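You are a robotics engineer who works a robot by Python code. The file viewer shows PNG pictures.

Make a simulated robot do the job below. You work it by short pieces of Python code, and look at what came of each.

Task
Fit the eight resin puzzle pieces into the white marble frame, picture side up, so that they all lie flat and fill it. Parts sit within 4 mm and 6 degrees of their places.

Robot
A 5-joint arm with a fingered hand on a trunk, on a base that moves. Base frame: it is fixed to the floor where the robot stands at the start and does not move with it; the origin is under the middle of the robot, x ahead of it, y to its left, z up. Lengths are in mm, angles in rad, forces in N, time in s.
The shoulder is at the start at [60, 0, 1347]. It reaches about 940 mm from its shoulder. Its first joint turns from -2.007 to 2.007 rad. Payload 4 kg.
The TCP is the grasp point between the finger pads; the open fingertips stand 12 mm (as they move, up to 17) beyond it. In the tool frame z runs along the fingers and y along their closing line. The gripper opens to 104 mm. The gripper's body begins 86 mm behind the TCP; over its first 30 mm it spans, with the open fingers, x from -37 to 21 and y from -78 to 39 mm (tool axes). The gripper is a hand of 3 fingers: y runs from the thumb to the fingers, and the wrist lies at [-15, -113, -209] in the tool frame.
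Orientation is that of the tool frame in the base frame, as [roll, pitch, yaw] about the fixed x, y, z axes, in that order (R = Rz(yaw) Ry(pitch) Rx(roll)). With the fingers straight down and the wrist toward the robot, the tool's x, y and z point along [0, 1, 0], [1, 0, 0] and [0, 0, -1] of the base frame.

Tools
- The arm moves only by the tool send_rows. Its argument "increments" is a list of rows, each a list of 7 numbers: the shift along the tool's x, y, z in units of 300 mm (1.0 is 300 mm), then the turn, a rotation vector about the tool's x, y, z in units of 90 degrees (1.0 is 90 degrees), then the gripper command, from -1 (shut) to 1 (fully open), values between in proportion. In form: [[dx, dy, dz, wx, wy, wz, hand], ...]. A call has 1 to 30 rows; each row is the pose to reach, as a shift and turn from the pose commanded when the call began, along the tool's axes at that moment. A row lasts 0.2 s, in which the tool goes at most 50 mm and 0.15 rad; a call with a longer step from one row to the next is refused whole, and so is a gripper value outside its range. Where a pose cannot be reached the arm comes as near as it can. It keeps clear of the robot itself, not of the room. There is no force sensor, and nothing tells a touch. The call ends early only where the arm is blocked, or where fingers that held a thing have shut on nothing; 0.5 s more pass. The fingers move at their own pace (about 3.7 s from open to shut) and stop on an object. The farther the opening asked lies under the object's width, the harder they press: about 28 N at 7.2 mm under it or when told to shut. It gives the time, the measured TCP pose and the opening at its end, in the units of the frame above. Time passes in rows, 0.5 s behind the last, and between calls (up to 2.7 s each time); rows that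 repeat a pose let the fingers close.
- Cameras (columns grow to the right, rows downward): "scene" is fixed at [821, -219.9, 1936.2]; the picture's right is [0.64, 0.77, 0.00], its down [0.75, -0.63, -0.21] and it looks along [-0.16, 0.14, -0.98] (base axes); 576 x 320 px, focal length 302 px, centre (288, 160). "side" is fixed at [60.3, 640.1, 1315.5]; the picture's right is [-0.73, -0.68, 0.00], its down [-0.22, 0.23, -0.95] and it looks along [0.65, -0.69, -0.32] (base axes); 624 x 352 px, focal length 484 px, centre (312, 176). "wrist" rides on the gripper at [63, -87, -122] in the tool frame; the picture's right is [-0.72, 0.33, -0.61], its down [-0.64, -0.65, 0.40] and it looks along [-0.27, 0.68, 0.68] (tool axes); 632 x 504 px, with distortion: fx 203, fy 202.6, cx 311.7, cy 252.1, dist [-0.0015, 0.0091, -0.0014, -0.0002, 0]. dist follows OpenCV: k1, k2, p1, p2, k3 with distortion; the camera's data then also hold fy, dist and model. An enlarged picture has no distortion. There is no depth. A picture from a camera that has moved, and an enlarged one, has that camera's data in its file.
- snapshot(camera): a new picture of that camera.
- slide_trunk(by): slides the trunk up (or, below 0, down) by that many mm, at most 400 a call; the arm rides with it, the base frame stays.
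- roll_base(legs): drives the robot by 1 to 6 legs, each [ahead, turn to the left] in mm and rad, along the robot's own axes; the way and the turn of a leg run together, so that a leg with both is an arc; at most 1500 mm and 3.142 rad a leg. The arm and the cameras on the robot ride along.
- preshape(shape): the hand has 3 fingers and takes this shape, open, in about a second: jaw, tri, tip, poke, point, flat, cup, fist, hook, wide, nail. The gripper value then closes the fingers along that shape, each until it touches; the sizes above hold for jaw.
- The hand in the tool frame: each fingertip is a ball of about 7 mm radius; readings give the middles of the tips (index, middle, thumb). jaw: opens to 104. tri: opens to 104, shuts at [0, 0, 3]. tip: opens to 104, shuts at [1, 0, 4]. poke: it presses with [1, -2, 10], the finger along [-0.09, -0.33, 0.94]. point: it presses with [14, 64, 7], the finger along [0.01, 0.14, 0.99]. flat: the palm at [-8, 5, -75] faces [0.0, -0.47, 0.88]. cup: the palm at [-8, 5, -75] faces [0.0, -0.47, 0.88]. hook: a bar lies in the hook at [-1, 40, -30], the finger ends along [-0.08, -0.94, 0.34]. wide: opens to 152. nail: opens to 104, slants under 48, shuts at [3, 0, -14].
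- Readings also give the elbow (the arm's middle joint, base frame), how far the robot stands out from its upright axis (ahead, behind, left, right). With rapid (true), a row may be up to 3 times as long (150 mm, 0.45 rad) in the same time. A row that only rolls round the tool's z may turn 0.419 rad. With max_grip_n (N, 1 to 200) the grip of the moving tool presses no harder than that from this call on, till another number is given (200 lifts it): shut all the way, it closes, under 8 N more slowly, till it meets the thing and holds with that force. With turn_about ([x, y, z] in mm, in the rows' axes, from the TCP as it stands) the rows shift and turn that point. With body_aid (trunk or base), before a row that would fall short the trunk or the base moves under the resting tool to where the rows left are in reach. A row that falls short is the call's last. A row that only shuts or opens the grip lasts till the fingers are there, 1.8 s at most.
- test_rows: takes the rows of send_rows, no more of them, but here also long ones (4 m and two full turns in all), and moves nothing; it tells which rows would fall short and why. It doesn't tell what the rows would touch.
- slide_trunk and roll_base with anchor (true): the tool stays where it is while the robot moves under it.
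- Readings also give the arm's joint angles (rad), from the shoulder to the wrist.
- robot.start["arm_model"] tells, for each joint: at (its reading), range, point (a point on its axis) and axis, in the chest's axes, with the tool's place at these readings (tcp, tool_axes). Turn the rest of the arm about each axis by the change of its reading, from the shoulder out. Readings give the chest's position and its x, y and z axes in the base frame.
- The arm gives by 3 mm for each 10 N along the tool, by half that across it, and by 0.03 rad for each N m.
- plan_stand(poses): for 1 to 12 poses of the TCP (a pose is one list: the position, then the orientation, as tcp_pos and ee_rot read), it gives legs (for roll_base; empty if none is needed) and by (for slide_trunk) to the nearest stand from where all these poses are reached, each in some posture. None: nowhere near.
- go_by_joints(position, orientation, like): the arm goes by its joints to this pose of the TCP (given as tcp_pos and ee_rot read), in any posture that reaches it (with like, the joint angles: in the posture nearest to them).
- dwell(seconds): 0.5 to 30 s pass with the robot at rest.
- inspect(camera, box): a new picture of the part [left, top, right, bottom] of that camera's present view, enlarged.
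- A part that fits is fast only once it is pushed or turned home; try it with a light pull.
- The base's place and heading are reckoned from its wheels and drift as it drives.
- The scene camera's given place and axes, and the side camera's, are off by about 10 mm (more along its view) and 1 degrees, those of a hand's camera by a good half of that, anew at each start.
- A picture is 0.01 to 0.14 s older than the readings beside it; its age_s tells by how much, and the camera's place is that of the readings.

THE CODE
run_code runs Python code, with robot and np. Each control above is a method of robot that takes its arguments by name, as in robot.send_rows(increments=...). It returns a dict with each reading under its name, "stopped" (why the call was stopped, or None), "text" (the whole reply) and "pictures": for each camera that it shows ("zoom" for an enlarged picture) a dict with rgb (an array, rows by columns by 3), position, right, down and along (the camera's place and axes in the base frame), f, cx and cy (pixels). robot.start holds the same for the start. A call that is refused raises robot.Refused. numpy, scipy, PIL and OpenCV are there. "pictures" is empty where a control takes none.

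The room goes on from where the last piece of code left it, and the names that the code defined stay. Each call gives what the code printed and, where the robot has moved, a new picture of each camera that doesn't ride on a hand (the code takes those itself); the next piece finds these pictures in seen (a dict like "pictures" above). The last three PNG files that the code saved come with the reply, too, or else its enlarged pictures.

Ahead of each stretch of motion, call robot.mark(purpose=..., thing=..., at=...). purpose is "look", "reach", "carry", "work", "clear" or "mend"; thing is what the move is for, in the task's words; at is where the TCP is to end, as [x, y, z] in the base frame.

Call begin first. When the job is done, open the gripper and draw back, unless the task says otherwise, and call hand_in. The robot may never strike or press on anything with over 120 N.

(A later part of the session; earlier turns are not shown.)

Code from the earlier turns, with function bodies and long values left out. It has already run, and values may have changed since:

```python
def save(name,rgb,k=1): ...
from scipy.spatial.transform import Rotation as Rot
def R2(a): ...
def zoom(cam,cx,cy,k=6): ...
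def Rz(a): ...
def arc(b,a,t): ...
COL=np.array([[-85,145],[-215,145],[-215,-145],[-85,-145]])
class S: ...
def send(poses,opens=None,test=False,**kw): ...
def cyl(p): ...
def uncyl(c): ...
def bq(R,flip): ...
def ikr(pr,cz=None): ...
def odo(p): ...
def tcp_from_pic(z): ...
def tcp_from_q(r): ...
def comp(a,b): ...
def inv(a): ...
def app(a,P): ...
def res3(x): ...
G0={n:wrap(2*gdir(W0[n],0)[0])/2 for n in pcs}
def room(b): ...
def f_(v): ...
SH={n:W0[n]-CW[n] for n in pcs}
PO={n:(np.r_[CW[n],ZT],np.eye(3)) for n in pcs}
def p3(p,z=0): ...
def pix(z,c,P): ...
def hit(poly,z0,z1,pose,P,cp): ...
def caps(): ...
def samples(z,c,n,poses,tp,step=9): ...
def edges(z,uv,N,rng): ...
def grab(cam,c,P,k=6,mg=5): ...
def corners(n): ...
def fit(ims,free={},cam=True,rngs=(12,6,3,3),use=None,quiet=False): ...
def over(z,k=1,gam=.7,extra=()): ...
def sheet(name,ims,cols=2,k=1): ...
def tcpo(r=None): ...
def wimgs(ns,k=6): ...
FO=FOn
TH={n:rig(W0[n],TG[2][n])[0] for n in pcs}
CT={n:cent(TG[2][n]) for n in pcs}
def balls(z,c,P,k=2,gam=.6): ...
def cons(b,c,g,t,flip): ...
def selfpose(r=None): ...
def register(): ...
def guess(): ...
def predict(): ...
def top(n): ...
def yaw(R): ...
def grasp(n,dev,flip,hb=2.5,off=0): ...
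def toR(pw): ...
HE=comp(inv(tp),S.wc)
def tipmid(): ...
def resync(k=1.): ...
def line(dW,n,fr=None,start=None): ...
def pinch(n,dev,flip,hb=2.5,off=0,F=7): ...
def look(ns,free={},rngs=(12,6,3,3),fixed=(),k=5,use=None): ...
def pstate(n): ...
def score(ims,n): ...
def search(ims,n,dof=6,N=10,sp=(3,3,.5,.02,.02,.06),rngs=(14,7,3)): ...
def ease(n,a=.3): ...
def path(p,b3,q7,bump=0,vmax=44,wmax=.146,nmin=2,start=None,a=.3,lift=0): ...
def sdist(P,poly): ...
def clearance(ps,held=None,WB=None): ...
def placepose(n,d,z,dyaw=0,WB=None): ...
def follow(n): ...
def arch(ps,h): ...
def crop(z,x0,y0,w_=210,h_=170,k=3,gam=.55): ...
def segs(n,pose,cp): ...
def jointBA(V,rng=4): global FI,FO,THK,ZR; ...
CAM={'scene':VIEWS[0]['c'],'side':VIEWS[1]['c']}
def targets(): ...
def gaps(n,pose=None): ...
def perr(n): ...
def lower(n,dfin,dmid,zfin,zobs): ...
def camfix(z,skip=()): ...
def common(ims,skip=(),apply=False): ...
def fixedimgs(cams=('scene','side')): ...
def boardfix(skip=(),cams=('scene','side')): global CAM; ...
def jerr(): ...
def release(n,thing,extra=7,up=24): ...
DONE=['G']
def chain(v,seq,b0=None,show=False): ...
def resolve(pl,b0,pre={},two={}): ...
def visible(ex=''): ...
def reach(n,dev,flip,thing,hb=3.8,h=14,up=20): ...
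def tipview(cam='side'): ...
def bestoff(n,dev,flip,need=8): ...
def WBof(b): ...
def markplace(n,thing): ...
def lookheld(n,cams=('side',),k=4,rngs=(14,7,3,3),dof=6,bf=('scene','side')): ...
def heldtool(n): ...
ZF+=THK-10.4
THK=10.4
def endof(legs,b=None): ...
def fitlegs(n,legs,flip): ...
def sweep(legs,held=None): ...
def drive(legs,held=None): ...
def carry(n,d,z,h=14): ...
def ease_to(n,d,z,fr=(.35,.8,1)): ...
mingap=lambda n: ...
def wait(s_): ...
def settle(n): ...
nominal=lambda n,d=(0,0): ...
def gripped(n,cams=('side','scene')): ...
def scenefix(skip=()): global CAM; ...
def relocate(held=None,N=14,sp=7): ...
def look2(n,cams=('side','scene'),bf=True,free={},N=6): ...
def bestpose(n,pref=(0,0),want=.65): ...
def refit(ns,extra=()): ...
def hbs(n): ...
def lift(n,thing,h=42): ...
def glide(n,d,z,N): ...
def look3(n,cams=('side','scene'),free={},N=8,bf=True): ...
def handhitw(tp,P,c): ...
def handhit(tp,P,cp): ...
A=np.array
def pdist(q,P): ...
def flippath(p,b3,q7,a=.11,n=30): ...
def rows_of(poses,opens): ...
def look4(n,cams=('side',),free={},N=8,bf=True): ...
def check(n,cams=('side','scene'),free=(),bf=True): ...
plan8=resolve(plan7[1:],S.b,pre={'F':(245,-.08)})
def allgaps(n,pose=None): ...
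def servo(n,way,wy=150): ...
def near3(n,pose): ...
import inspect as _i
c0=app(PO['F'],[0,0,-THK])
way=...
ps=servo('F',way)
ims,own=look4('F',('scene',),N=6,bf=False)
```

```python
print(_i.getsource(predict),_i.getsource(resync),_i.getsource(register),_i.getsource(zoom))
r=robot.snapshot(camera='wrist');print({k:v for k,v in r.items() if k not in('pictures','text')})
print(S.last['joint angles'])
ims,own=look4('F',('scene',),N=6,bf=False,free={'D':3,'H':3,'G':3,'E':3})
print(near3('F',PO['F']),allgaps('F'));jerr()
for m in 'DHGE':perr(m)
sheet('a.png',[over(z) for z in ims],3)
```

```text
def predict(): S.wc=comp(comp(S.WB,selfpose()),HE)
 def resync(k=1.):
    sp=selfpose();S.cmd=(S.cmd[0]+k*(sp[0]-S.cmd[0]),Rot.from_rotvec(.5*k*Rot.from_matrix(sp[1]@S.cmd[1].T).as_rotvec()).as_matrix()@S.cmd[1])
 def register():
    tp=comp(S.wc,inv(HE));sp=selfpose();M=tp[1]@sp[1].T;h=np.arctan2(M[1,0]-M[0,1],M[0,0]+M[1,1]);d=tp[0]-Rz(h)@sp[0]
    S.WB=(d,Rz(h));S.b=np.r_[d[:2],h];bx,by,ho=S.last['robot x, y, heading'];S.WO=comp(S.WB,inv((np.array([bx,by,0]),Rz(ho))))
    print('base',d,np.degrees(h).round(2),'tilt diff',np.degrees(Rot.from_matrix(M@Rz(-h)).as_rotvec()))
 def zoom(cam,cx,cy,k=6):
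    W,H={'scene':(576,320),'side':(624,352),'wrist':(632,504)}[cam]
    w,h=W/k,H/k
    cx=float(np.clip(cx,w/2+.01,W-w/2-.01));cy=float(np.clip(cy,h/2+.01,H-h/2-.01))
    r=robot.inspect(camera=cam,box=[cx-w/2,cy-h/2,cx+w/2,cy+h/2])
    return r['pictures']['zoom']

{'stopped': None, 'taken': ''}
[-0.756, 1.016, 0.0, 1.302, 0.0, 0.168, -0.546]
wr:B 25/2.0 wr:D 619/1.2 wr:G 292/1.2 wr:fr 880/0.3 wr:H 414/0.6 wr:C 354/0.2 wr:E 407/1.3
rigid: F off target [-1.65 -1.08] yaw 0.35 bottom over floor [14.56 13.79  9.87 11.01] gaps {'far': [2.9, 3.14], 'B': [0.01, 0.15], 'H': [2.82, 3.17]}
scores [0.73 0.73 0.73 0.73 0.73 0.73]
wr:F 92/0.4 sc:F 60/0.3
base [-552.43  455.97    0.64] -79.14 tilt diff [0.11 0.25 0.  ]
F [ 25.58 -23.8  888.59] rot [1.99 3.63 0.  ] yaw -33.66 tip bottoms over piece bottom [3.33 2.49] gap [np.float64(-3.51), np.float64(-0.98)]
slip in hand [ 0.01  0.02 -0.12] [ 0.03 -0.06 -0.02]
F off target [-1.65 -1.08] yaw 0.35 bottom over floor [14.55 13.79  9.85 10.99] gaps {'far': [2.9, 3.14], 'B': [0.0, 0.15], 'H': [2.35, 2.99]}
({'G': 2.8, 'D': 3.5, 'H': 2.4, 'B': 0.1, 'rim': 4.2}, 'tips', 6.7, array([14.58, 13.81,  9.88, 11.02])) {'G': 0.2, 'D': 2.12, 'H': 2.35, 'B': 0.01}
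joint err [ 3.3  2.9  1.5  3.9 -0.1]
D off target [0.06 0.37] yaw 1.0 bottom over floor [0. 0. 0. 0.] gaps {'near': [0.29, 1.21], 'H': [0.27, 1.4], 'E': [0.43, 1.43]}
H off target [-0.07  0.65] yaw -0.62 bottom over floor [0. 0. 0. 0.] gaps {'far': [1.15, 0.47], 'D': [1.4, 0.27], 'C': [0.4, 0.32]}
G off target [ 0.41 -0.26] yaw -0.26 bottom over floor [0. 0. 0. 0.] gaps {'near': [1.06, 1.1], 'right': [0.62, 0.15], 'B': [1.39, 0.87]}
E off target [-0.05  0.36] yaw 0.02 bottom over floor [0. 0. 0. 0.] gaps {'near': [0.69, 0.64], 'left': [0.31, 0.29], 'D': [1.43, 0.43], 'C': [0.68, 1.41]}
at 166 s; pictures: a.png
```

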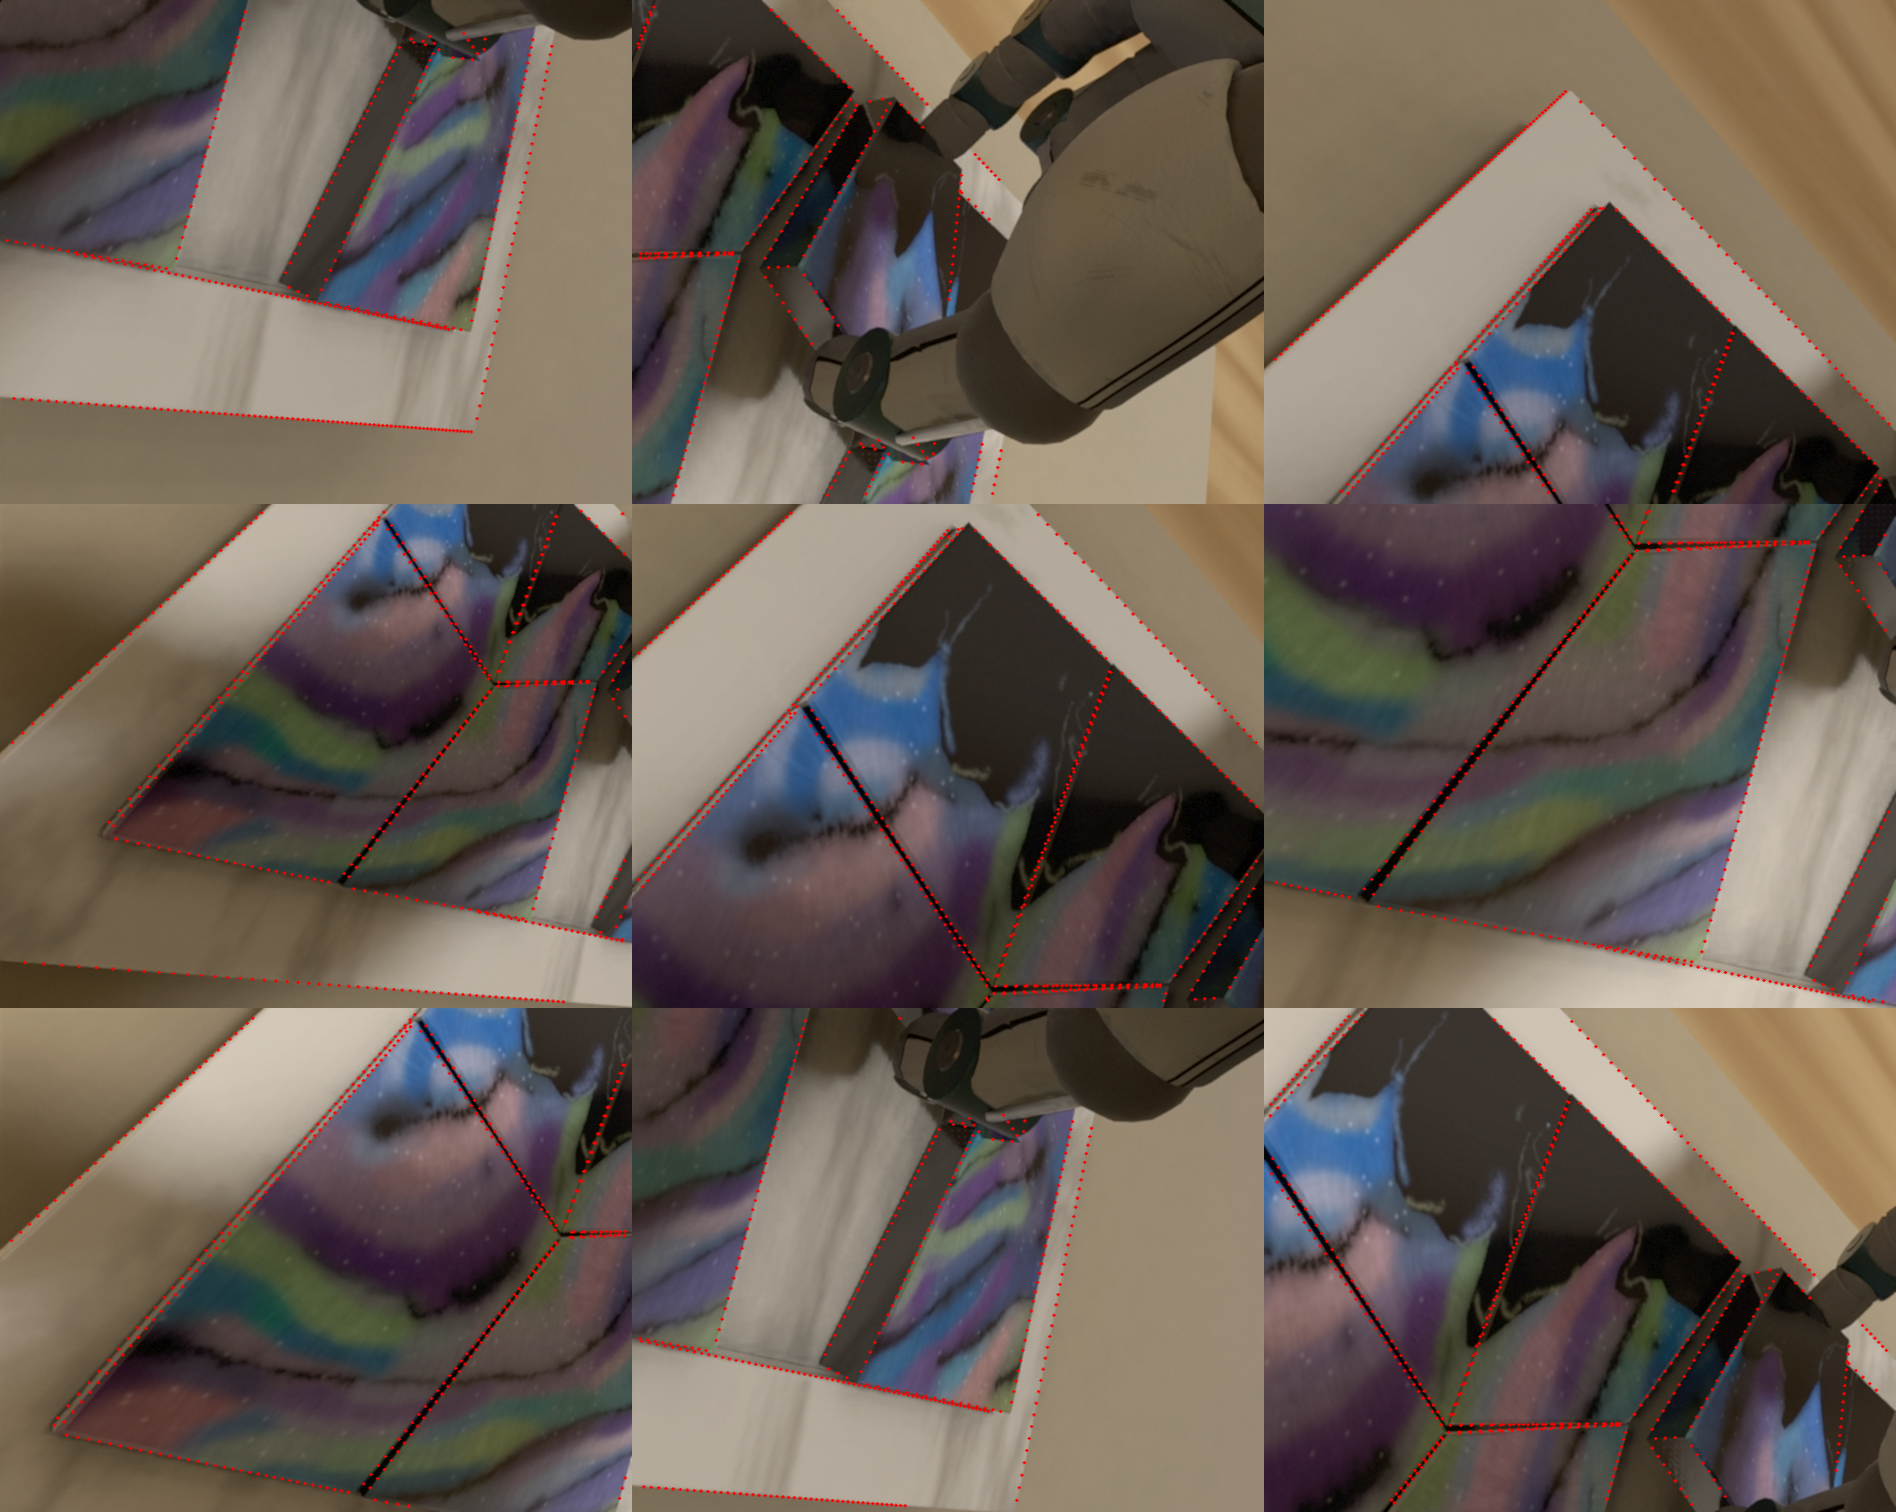

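```python
c0=app(PO['F'],[0,0,-THK]);print(c0[:2]-CT['F'],c0[2]-ZF)
S.dyaw=np.radians(.1)
way=[(A([-1.3,.1]),ZF+11.8,.6,3),(A([-.6,.5]),ZF+10.3,1,1.5),(A([-.4,.5]),ZF+8.5,1,.4),(A([-.4,.5]),ZF+7.5,1,0)]
ps=servo('F',way)
for p in S.pp:print(near3('F',p),allgaps('F',p))
send(ps);jerr()
ims,own=look4('F',('scene',),N=6,bf=False)
print(near3('F',PO['F']),allgaps('F'))
sheet('a.png',[over(z) for z in own]+[own[0]['rgb'],own[1]['rgb']])
```

```text
[-2.31 -0.72] 12.473622903403452
left over [-0.13  0.09 -0.01]
({'G': 1.9, 'D': 2.6, 'H': 1.4, 'B': 0.7, 'rim': 4.0}, 'tips', 6.9, array([13.59, 12.84,  9.64, 10.64])) {'G': 1.35, 'D': 1.42, 'H': 1.37, 'B': 0.69}
({'G': 2.0, 'D': 1.1, 'H': 0.9, 'B': 0.9, 'rim': 3.7}, 'tips', 7.0, array([11.07, 10.79,  9.35,  9.77])) {'G': 1.99, 'D': 1.08, 'H': 0.86, 'B': 0.87}
({'G': 2.0, 'D': 1.1, 'H': 0.8, 'B': 0.8, 'rim': 2.6}, 'tips', 6.4, array([8.68, 8.72, 8.23, 8.29])) {'G': 2.04, 'D': 1.11, 'H': 0.81, 'B': 0.83}
({'G': 2.0, 'D': 1.1, 'H': 0.8, 'B': 0.8, 'rim': 1.7}, 'tips', 6.0, array([7.46, 7.62, 7.48, 7.41])) {'G': 2.04, 'D': 1.11, 'H': 0.81, 'B': 0.83}
t 167.0 stopped None w 53.5 tips [[0.4, 33.0, 3.9], [-9.2, -3.7, -57.7], [-0.5, -35.5, 3.6]] err [-3.46 -0.58 -3.18] [-0.1   0.26 -0.38] base [175.0, 257.0, -1.23] chest z 1167.3
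joint err [ 4.6  2.1  5.  -1.2  5.3]
wr:B 45/2.0 wr:D 684/0.5 wr:E 512/0.5 wr:G 282/0.5 wr:fr 1008/0.6 wr:C 448/0.4 wr:H 589/0.5
rigid: F off target [-0.29  0.94] yaw -0.19 bottom over floor [6.6  6.55 6.74 6.74] gaps {'far': [0.91, 0.88], 'B': [1.68, 1.09], 'H': [0.48, 0.62]}
scores [0.7  0.7  0.7  0.7  0.7  0.65]
wr:F 59/0.1 sc:F 56/0.4
base [-551.66  456.42   -0.05] -79.11 tilt diff [ 0.17  0.2  -0.  ]
F [ 26.57 -21.36 883.08] rot [ 0.18 -0.06  0.  ] yaw -34.35 tip bottoms over piece bottom [3.13 2.11] gap [np.float64(-3.11), np.float64(-1.49)]
slip in hand [ 0.22 -0.46 -0.39] [0.19 0.16 0.1 ]
F off target [-0.66  1.36] yaw -0.34 bottom over floor [7.02 6.82 6.92 7.02] gaps {'far': [1.35, 1.23], 'B': [2.32, 1.53], 'H': [0.22, 0.22]}
({'G': 3.0, 'D': 0.1, 'H': 0.2, 'B': 1.5, 'rim': 1.3}, 'tips', 5.8, array([7.02, 6.82, 6.92, 7.02])) {'G': 3.03, 'D': 0.1, 'H': 0.22, 'B': 1.53}
at 167 s; pictures: scene, side, a.png
```

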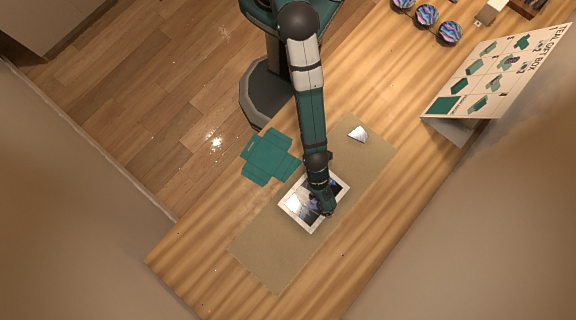

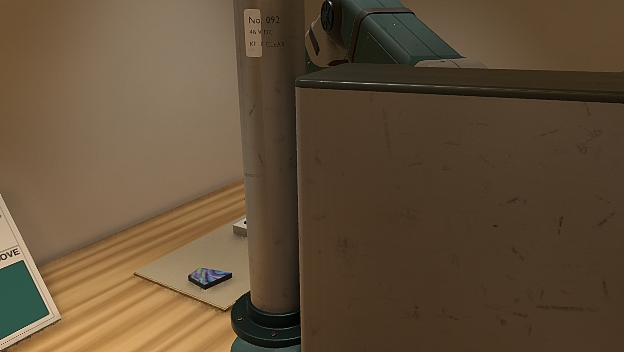

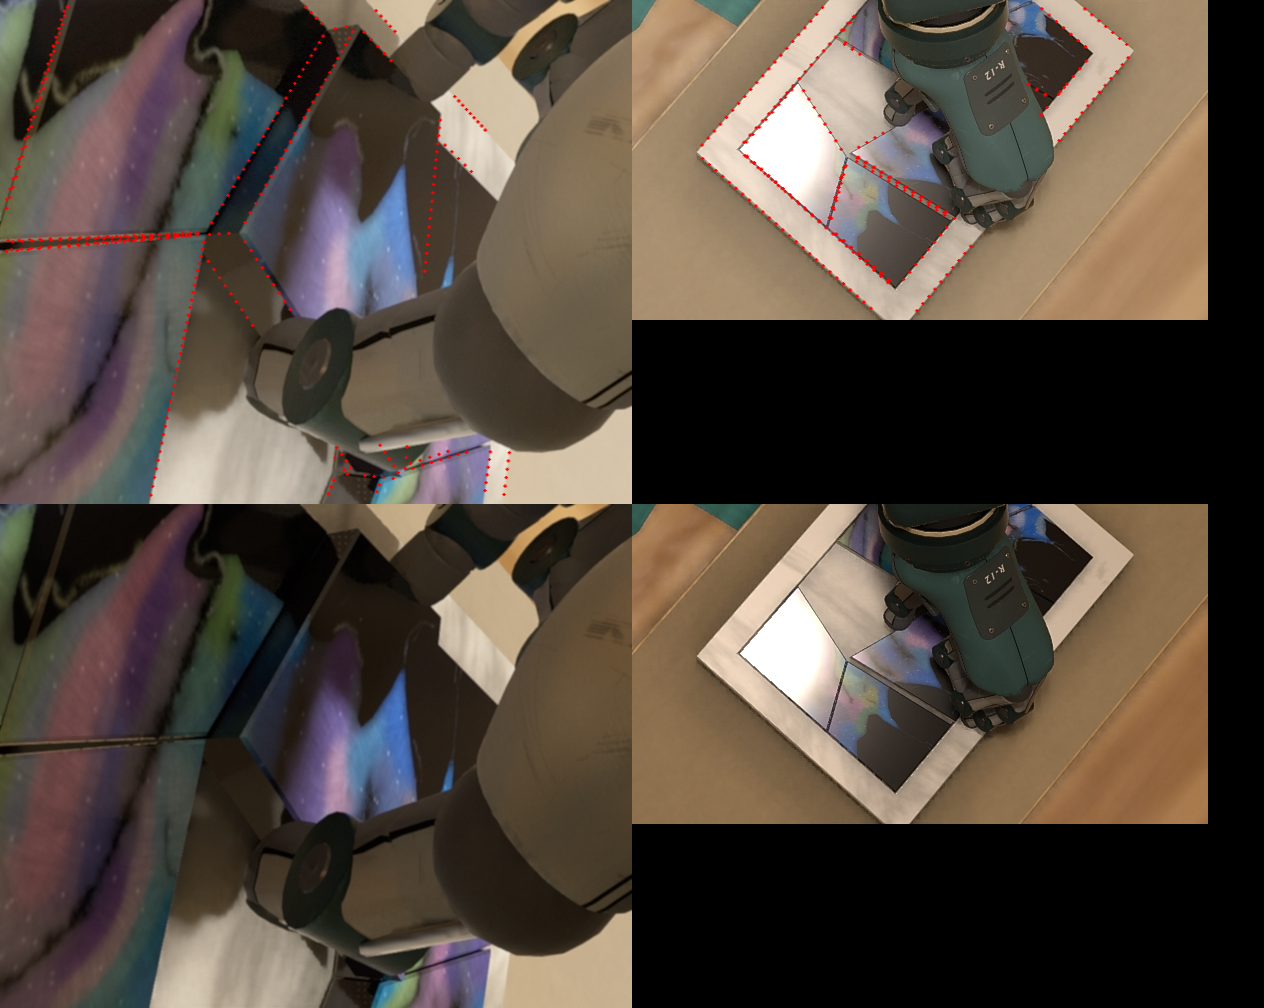

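```python
# the piece has not moved in the wrist picture: keep the grip measured while its lower edges were visible
S.held=(S.held[0]-A([.22,-.46,-.39])*.8,Rot.from_rotvec(-np.radians([.19,.16,.1])*.8).as_matrix()@S.held[1]);HF=S.held
def rigid(n):
    follow(n);ims=wimgs(visible(n),4);wz=wimgs([n],6)
    fit(ims+wz,rngs=(14,8,4,3),use=[m for m in PO if m!=n]);PO[n]=comp(comp(S.wc,inv(HE)),S.held);register();perr(n);return ims,wz
ims,wz=rigid('F')
c0=app(PO['F'],[0,0,-THK]);d0=c0[:2]-CT['F'];z0=c0[2];d1=A([.1,.6]);z1=ZF+5.4
ps=servo('F',[(d0+(d1-d0)*f,z0+(z1-z0)*f,f) for f in(.6,1)])
send(ps);jerr()
ims,wz=rigid('F');print(near3('F',PO['F']),allgaps('F'))
sc=grab('scene',CAM['scene'],corners('F'))
sheet('a.png',[over(wz[0]),over(sc),wz[0]['rgb'],sc['rgb']])
```

```text
wr:B 48/2.0 wr:D 685/0.4 wr:G 303/0.5 wr:fr 1029/0.6 wr:C 435/0.4 wr:H 578/0.4 wr:E 504/0.4
base [-551.69  456.39   -0.04] -79.11 tilt diff [ 0.17  0.2  -0.  ]
F off target [-0.36  1.02] yaw -0.21 bottom over floor [6.69 6.61 6.79 6.81] gaps {'far': [0.99, 0.95], 'B': [1.81, 1.18], 'H': [0.42, 0.54]}
left over [-0.12  0.08 -0.01]
t 167.7 stopped None w 53.5 tips [[0.4, 33.0, 3.9], [-9.2, -3.7, -57.7], [-0.5, -35.5, 3.6]] err [-2.89 -1.77 -4.32] [-0.26  0.35 -0.25] base [175.0, 257.0, -1.23] chest z 1167.3
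joint err [ 3.   2.5  5.6 -1.9  3.1]
wr:B 68/2.0 wr:D 694/0.3 wr:G 330/0.5 wr:fr 1033/0.6 wr:C 432/0.5 wr:H 503/0.5 wr:E 504/0.3
base [-553.27  454.66    0.56] -79.0 tilt diff [-0.04  0.19  0.  ]
F off target [-0.07  0.99] yaw 0.4 bottom over floor [5.44 5.88 5.62 5.41] gaps {'far': [0.6, 0.9], 'B': [1.22, 1.34], 'H': [0.19, 0.84]}
({'G': 2.4, 'D': 0.8, 'H': 0.2, 'B': 1.2, 'rim': 0.6}, 'tips', 5.6, array([5.44, 5.88, 5.62, 5.41])) {'G': 2.38, 'D': 0.81, 'H': 0.19, 'B': 1.22}
at 168 s; pictures: scene, side, a.png
```

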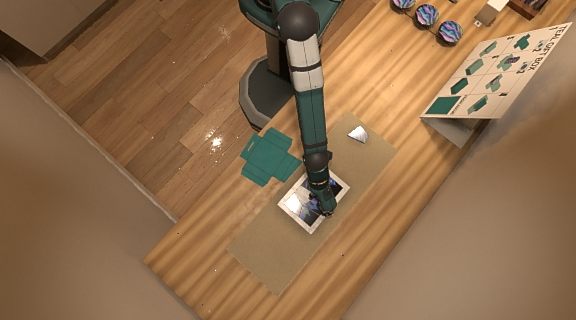

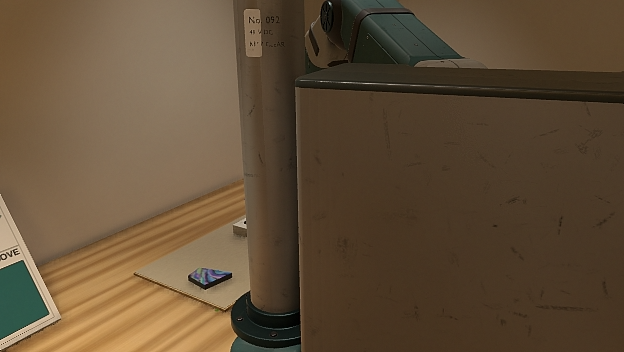

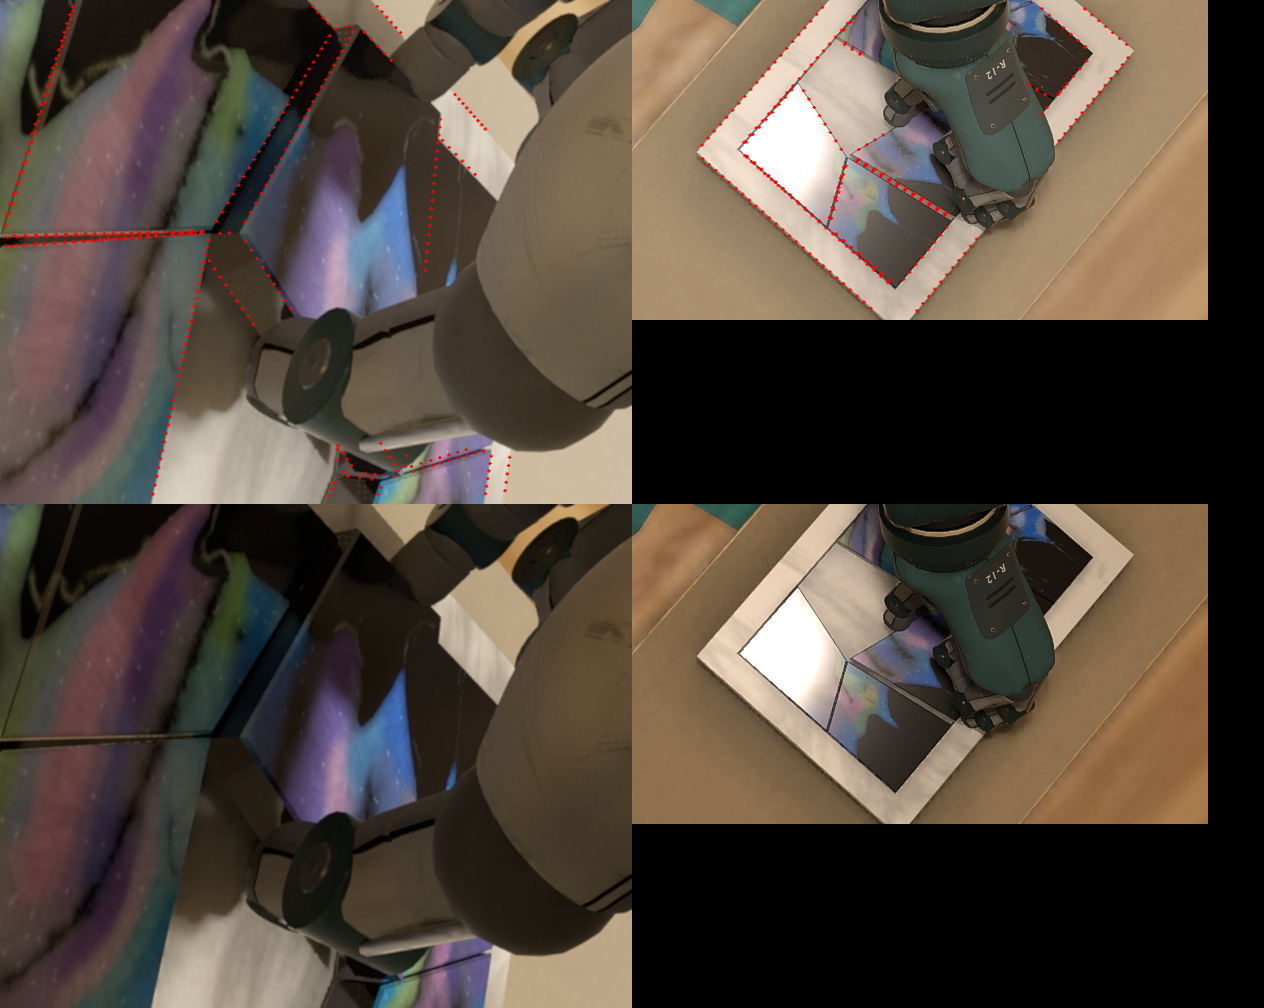

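```python
c0=app(PO['F'],[0,0,-THK]);d1=A([.4,.35]);z1=ZF+5.1
ps=servo('F',[(d1,z1,1)])
send(ps);jerr()
ims,wz=rigid('F');print(near3('F',PO['F']),allgaps('F'))
sc=grab('scene',CAM['scene'],corners('F'))
sheet('a.png',[over(wz[0]),over(sc),wz[0]['rgb'],sc['rgb']])
```

```text
left over [-0.13  0.09 -0.01]
t 168.4 stopped None w 53.5 tips [[0.4, 33.0, 3.9], [-9.2, -3.7, -57.7], [0.4, -35.7, 3.4]] err [-2.05 -0.89 -4.44] [-0.38  0.06 -0.06] base [175.0, 257.0, -1.23] chest z 1167.3
joint err [ 4.3  2.1  5.1 -2.8 -3.1]
wr:B 62/2.6 wr:D 678/0.4 wr:E 517/0.3 wr:G 309/0.5 wr:fr 1019/0.6 wr:C 443/0.5 wr:H 594/0.4
base [-552.13  456.25   -0.18] -79.07 tilt diff [-0.04  0.03  0.  ]
F off target [ 0.8  -0.04] yaw 0.22 bottom over floor [4.81 5.19 5.13 4.91] gaps {'far': [-0.25, -0.06], 'B': [0.19, 0.08], 'H': [1.03, 1.52]}
({'G': 1.7, 'D': 1.9, 'H': 1.0, 'B': 0.1, 'rim': -0.2}, 'tips', 4.2, array([4.81, 5.19, 5.13, 4.91])) {'G': 1.73, 'D': 1.93, 'H': 1.04, 'B': 0.08}
at 168 s; pictures: scene, side, a.png
```

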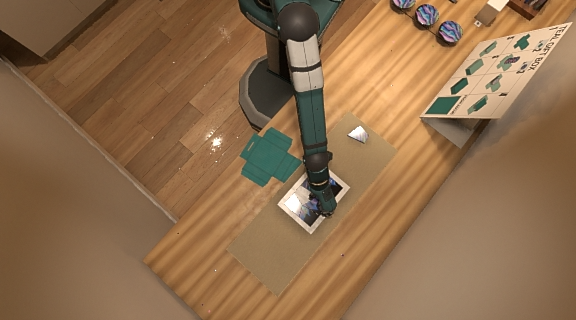

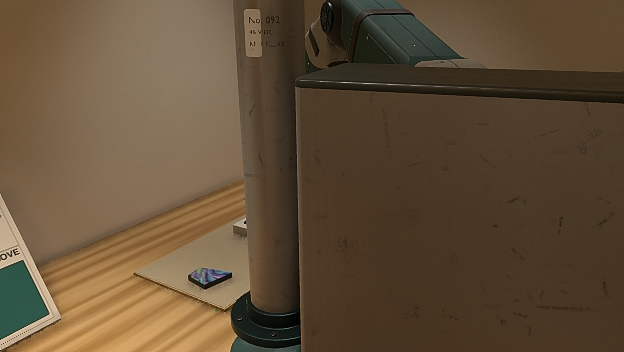

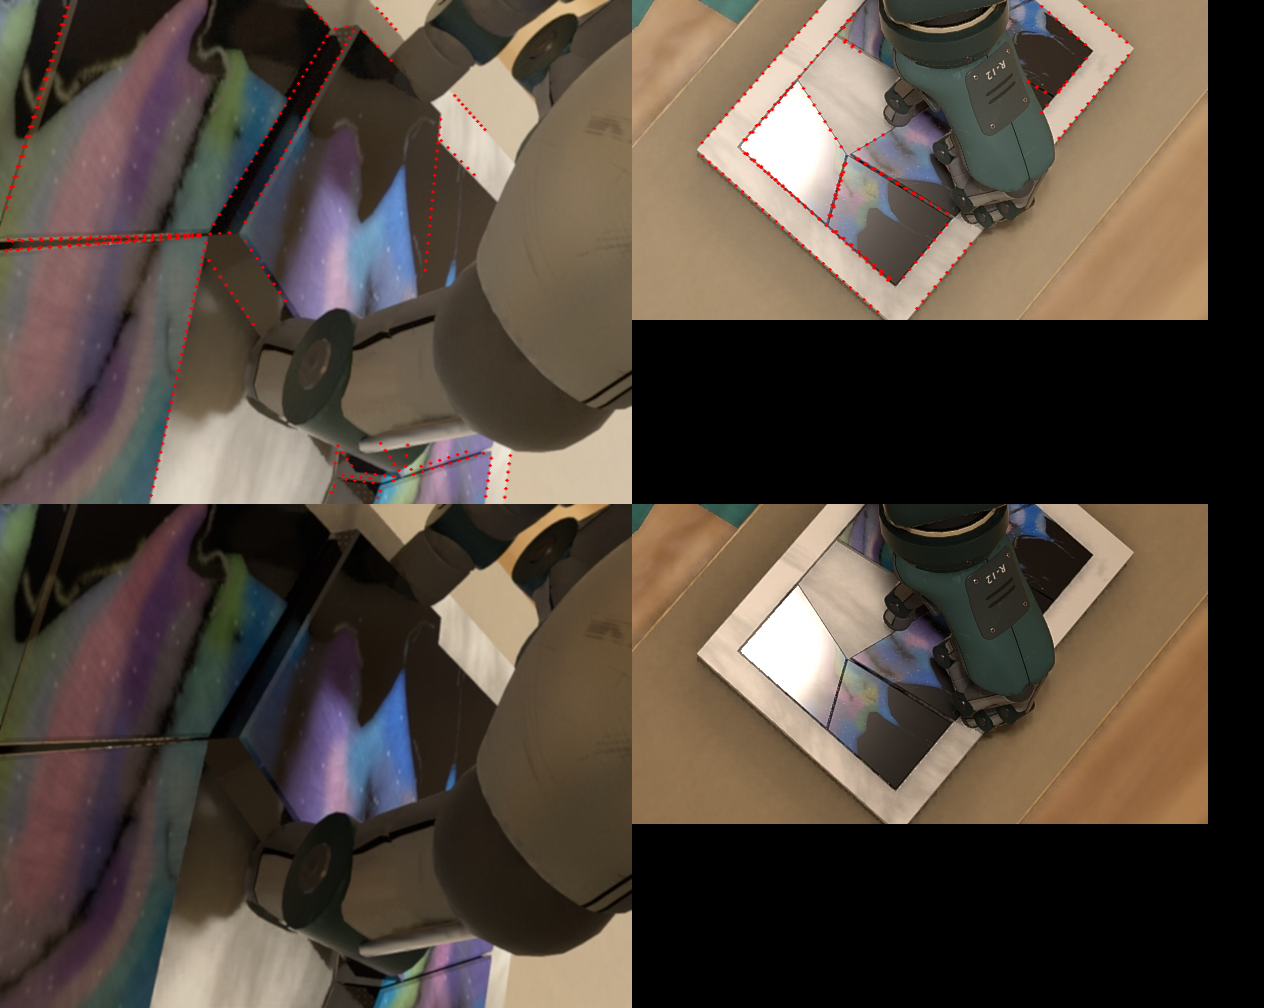

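```python
p1=line([-.3,.1,-.2],1)[-1];up=[(p1[0]+A([0,0,24.])*f,p1[1]) for f in ease(4)]
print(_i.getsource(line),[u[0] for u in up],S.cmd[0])
robot.mark(purpose='clear',thing='seventh resin puzzle piece',at=odo(up[-1][0]))
send([p1,p1]+up,[0]+[S.wd+7]*5)
PO['F']=(np.r_[PO['F'][0][:2],ZF+THK],Rz(yaw(PO['F'][1])))
ims,own=check('F',cams=('scene',),bf=False,free='H')
sheet('a.png',[over(z) for z in own]+[own[0]['rgb'],own[1]['rgb']])
```

```text
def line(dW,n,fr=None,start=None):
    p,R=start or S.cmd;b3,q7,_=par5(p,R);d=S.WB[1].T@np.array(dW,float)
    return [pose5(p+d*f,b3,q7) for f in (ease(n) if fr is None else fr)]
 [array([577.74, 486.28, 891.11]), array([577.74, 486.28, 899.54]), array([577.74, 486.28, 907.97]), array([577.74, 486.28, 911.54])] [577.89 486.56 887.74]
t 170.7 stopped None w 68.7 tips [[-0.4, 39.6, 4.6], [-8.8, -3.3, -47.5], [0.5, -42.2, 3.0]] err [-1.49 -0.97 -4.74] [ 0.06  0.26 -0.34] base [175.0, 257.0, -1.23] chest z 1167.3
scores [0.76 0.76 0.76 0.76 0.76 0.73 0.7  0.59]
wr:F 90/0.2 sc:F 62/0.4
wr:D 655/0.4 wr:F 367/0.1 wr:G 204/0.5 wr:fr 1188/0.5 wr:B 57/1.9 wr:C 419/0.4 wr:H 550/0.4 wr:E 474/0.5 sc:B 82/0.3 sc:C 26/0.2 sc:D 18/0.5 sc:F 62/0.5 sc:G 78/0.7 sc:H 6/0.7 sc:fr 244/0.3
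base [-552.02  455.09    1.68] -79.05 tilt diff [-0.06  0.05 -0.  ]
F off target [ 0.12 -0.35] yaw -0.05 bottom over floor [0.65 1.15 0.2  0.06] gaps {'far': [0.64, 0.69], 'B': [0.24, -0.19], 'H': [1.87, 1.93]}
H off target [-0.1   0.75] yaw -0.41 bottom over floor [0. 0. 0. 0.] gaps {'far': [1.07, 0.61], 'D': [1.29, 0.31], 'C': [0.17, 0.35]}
at 171 s; pictures: scene, side, a.png
```

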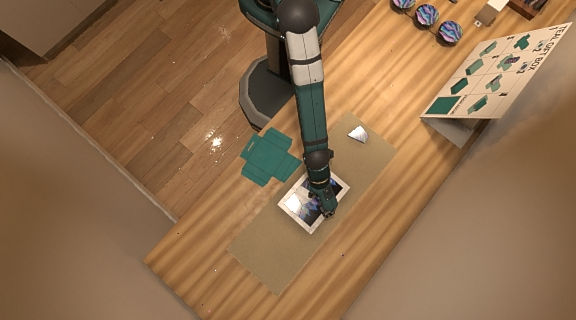

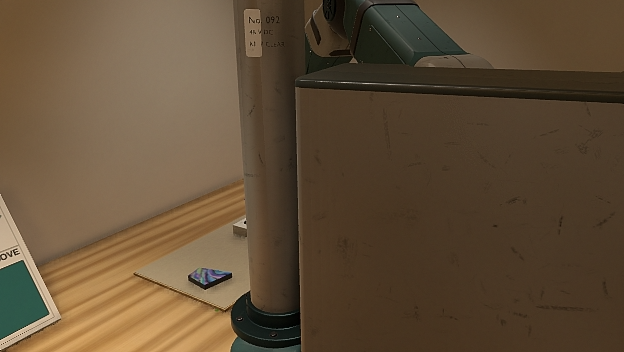

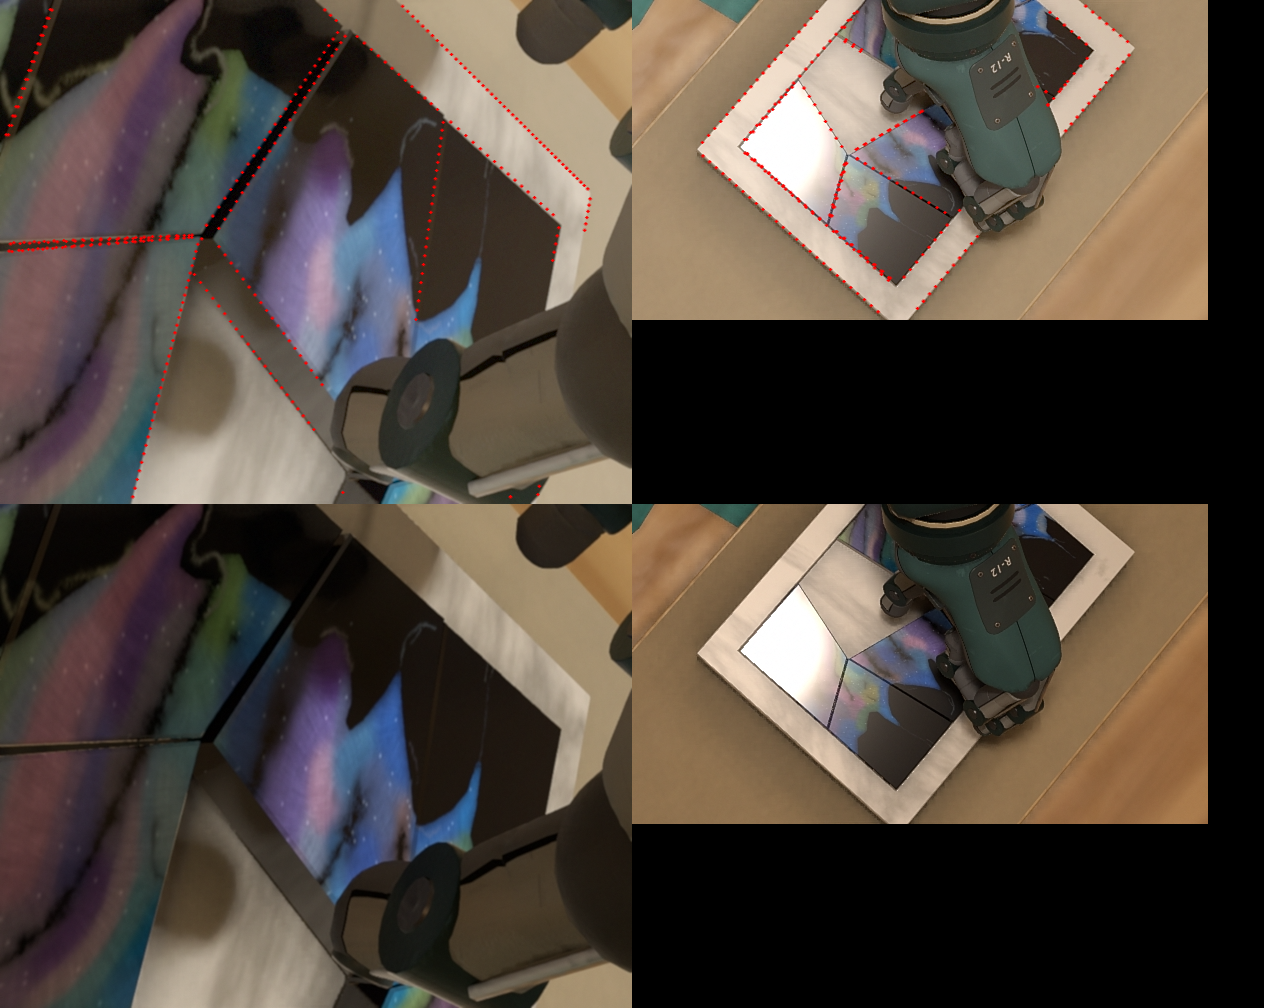

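```python
settle('F')
fit(ims+own+own[1:],{'F':3,'H':3,'D':3,'G':3},rngs=(4,3,2));register()
for m in DONE:perr(m)
print(plan8[1:]); print(np.degrees(G0['A']+TH['A']),PO['A'][0],np.degrees(yaw(PO['A'][1])),np.degrees(TH['A']))
d=bestpose('A')
save('a.png',over(own[0]))
```

```text
wr:D 649/0.3 wr:F 364/0.5 wr:G 223/0.4 wr:fr 1196/0.4 wr:B 57/1.8 wr:C 418/0.4 wr:H 533/0.4 wr:E 479/0.7 sc:B 76/0.3 sc:C 26/0.2 sc:D 18/0.4 sc:F 20/0.2 sc:G 82/0.6 sc:H 6/0.7 sc:fr 244/0.3
base [-551.96  455.24    1.71] -79.06 tilt diff [-0.05  0.01 -0.  ]
G off target [ 0.28 -0.17] yaw -0.4 bottom over floor [0. 0. 0. 0.] gaps {'near': [1.01, 0.92], 'right': [0.77, 0.14], 'B': [1.55, 0.93]}
C off target [0.15 0.1 ] yaw -0.62 bottom over floor [0. 0. 0. 0.] gaps {'far': [0.62, 0.41], 'left': [0.36, 0.98], 'E': [1.42, 0.69], 'H': [0.34, 0.13]}
E off target [-0.05  0.36] yaw 0.02 bottom over floor [0. 0. 0. 0.] gaps {'near': [0.69, 0.64], 'left': [0.31, 0.29], 'D': [1.28, 0.43], 'C': [0.68, 1.41]}
D off target [0.18 0.41] yaw 0.85 bottom over floor [0. 0. 0. 0.] gaps {'near': [0.49, 1.27], 'H': [0.29, 1.17], 'E': [0.42, 1.28]}
H off target [-0.09  0.78] yaw -0.38 bottom over floor [0. 0. 0. 0.] gaps {'far': [1.04, 0.61], 'D': [1.16, 0.3], 'F': [2.23, 2.01], 'C': [0.13, 0.34]}
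B off target [0.36 0.54] yaw 0.39 bottom over floor [0. 0. 0. 0.] gaps {'far': [0.16, 0.45], 'right': [1.01, 1.49], 'G': [0.92, 1.55], 'F': [-0.49, -0.31]}
F off target [ 0.48 -0.71] yaw 0.15 bottom over floor [0. 0. 0. 0.] gaps {'far': [0.09, 0.25], 'B': [-0.31, -0.49], 'H': [2.0, 2.23]}
[{'n': 'A', 'f1': 0, 'f2': 1, 'pre': array([ 0., -0.]), 'leg': array([247.84,  -0.14]), 't': np.float64(-0.17477088056183138), 'dev': np.float64(0.023835573591884526), 'bp': array([-580.53,  477.2 ,   -1.3 ]), 'bq': array([-530.16,  234.73,   -1.43]), 'mode': 0}]
170.5639674751221 [-18.67 286.28 860.16] 0.0 173.11359759759773
aim [0.6  0.21] 0.36 {'near': [1.18, 1.32], 'G': [0.87, 1.63], 'F': [1.0, 1.14], 'D': [1.4, 0.85]}
at 171 s; pictures: a.png
```

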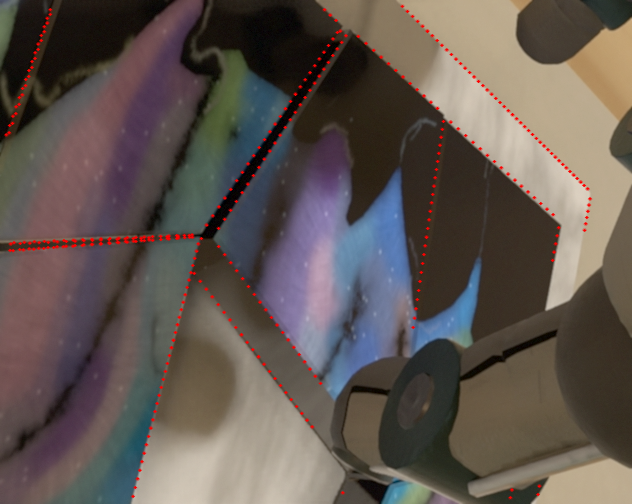

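```python
pA=resolve(plan8[1:],S.b)
pA2=resolve(plan8[1:],S.b,pre={'A':(100,0)})
print(CAM['side'][0], S.b*[1,1,57.3])
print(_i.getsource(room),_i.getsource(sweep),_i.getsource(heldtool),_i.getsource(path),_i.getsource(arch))
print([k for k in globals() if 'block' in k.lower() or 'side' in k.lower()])
```

```text
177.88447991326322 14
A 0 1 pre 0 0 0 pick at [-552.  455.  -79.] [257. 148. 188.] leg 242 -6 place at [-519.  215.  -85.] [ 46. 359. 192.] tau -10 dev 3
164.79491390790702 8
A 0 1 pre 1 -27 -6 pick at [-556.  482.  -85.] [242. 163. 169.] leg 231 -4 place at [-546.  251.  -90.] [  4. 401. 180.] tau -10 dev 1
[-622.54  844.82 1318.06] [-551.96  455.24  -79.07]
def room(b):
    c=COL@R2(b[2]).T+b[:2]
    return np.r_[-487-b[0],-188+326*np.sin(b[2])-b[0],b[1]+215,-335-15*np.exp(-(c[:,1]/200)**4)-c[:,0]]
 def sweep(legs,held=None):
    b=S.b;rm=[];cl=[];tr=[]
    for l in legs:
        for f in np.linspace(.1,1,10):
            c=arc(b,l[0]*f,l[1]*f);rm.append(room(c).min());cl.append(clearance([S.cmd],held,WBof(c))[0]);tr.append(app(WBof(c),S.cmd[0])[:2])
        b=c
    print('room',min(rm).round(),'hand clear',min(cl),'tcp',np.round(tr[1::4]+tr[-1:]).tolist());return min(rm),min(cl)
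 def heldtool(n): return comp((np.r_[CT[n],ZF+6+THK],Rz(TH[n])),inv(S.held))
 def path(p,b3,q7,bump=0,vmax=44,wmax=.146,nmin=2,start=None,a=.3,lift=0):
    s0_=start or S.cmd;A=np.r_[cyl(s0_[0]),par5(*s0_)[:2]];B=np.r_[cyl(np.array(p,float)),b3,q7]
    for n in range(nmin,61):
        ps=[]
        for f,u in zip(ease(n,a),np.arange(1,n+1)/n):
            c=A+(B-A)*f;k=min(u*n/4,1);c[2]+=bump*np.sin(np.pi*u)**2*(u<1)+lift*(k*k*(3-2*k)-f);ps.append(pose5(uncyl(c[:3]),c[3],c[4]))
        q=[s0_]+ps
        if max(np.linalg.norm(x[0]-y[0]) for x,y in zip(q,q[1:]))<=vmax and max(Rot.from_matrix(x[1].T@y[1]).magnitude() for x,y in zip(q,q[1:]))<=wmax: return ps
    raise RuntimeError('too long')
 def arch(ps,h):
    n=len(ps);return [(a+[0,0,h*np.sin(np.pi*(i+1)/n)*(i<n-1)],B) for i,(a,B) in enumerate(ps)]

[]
at 171 s; pictures: none, as the robot has not moved
```

```python
print(COL)
for b in (S.b,pA[0]['bq'],arc(S.b,263,np.radians(-3))):
    c=COL@R2(b[2]).T+b[:2];cs=CAM['side'][0][:2]
    print(b*[1,1,57.3],room(b).round(),'col az',np.degrees(np.arctan2(*(c-cs).T[::-1])).round(1),'frame az',np.degrees(np.arctan2(*(FO-cs).T[::-1])).round(1))
dev=pA[0]['dev'];print(np.degrees(dev))
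for dv in (0,.02,dev):
    off=bestoff('A',dv,0,7.5);print(off);grasp('A',dv,0,3.8,off)
```

```text
[[ -85  145]
 [-215  145]
 [-215 -145]
 [ -85 -145]]
[-551.96  455.24  -79.07] [ 65.  44. 670.  91. 115. 400. 375.] col az [ -54.8  -41.3 -118.7 -104.8] frame az [-60.2 -53.7 -46.5 -53.5]
[-518.66  214.78  -85.17] [ 32.   6. 430.  46.  57. 346. 335.] col az [-65.7 -60.3 -97.8 -94.9] frame az [-60.2 -53.7 -46.5 -53.5]
[-508.83  195.83  -82.07] [ 22.  -2. 411.  42.  60. 347. 328.] col az [-65.7 -61.3 -97.4 -94.1] frame az [-60.2 -53.7 -46.5 -53.5]
3.0589754756781935
0
grasp A tau -7.7 width 59.4 index [39.7  9.4 10.4 23. ] thumb [34.3  9.6 29.  31.5]
0
grasp A tau -8.5 width 59.4 index [39.6  8.2 11.2 22.2] thumb [34.4 10.8 29.7 30.8]
0
grasp A tau -9.9 width 59.4 index [39.4  6.3 12.5 20.9] thumb [34.6 12.7 30.8 29.7]
at 171 s; pictures: none, as the robot has not moved
```

```python
devA=float(pA[0]['dev']);TA='eighth resin puzzle piece'
ims=reach('A',devA,0,TA,hb=4.0,h=16,up=20)
jerr()
fx=[grab(c,CAM[c],corners('A')) for c in('side','scene')]
wz=wimgs(['A'],6)
sheet('a.png',[over(z) for z in wz+ims[:3]+fx],2)
```

```text
grasp A tau -9.9 width 59.4 index [39.4  6.3 12.5 20.9] thumb [34.6 12.7 30.8 29.7]
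12 [34 32 33 32 35 54 50 45 39 23 18 23] [-1.16  0.7   0.    2.04  0.   -0.26 -0.28]
t 173.4 stopped None w 74.7 tips [[-0.3, 44.4, 4.2], [-8.8, -3.3, -47.5], [-0.1, -43.8, 3.0]] err [-1.22  0.63 -1.39] [-0.07  0.1  -0.34] base [175.0, 257.0, -1.23] chest z 1167.3
wr:B 247/0.3 wr:C 467/0.5 wr:D 530/0.3 wr:E 697/0.2 wr:F 563/0.6 wr:G 487/0.6 wr:H 212/0.2 wr:fr 1656/0.3 wr:A 101/0.6
base [-551.48  454.28    1.29] -79.0 tilt diff [-0.03 -0.13  0.  ]
joint err [ 2.7  0.7  3.  -3.2  6. ]
at 173 s; pictures: scene, side, a.png
```

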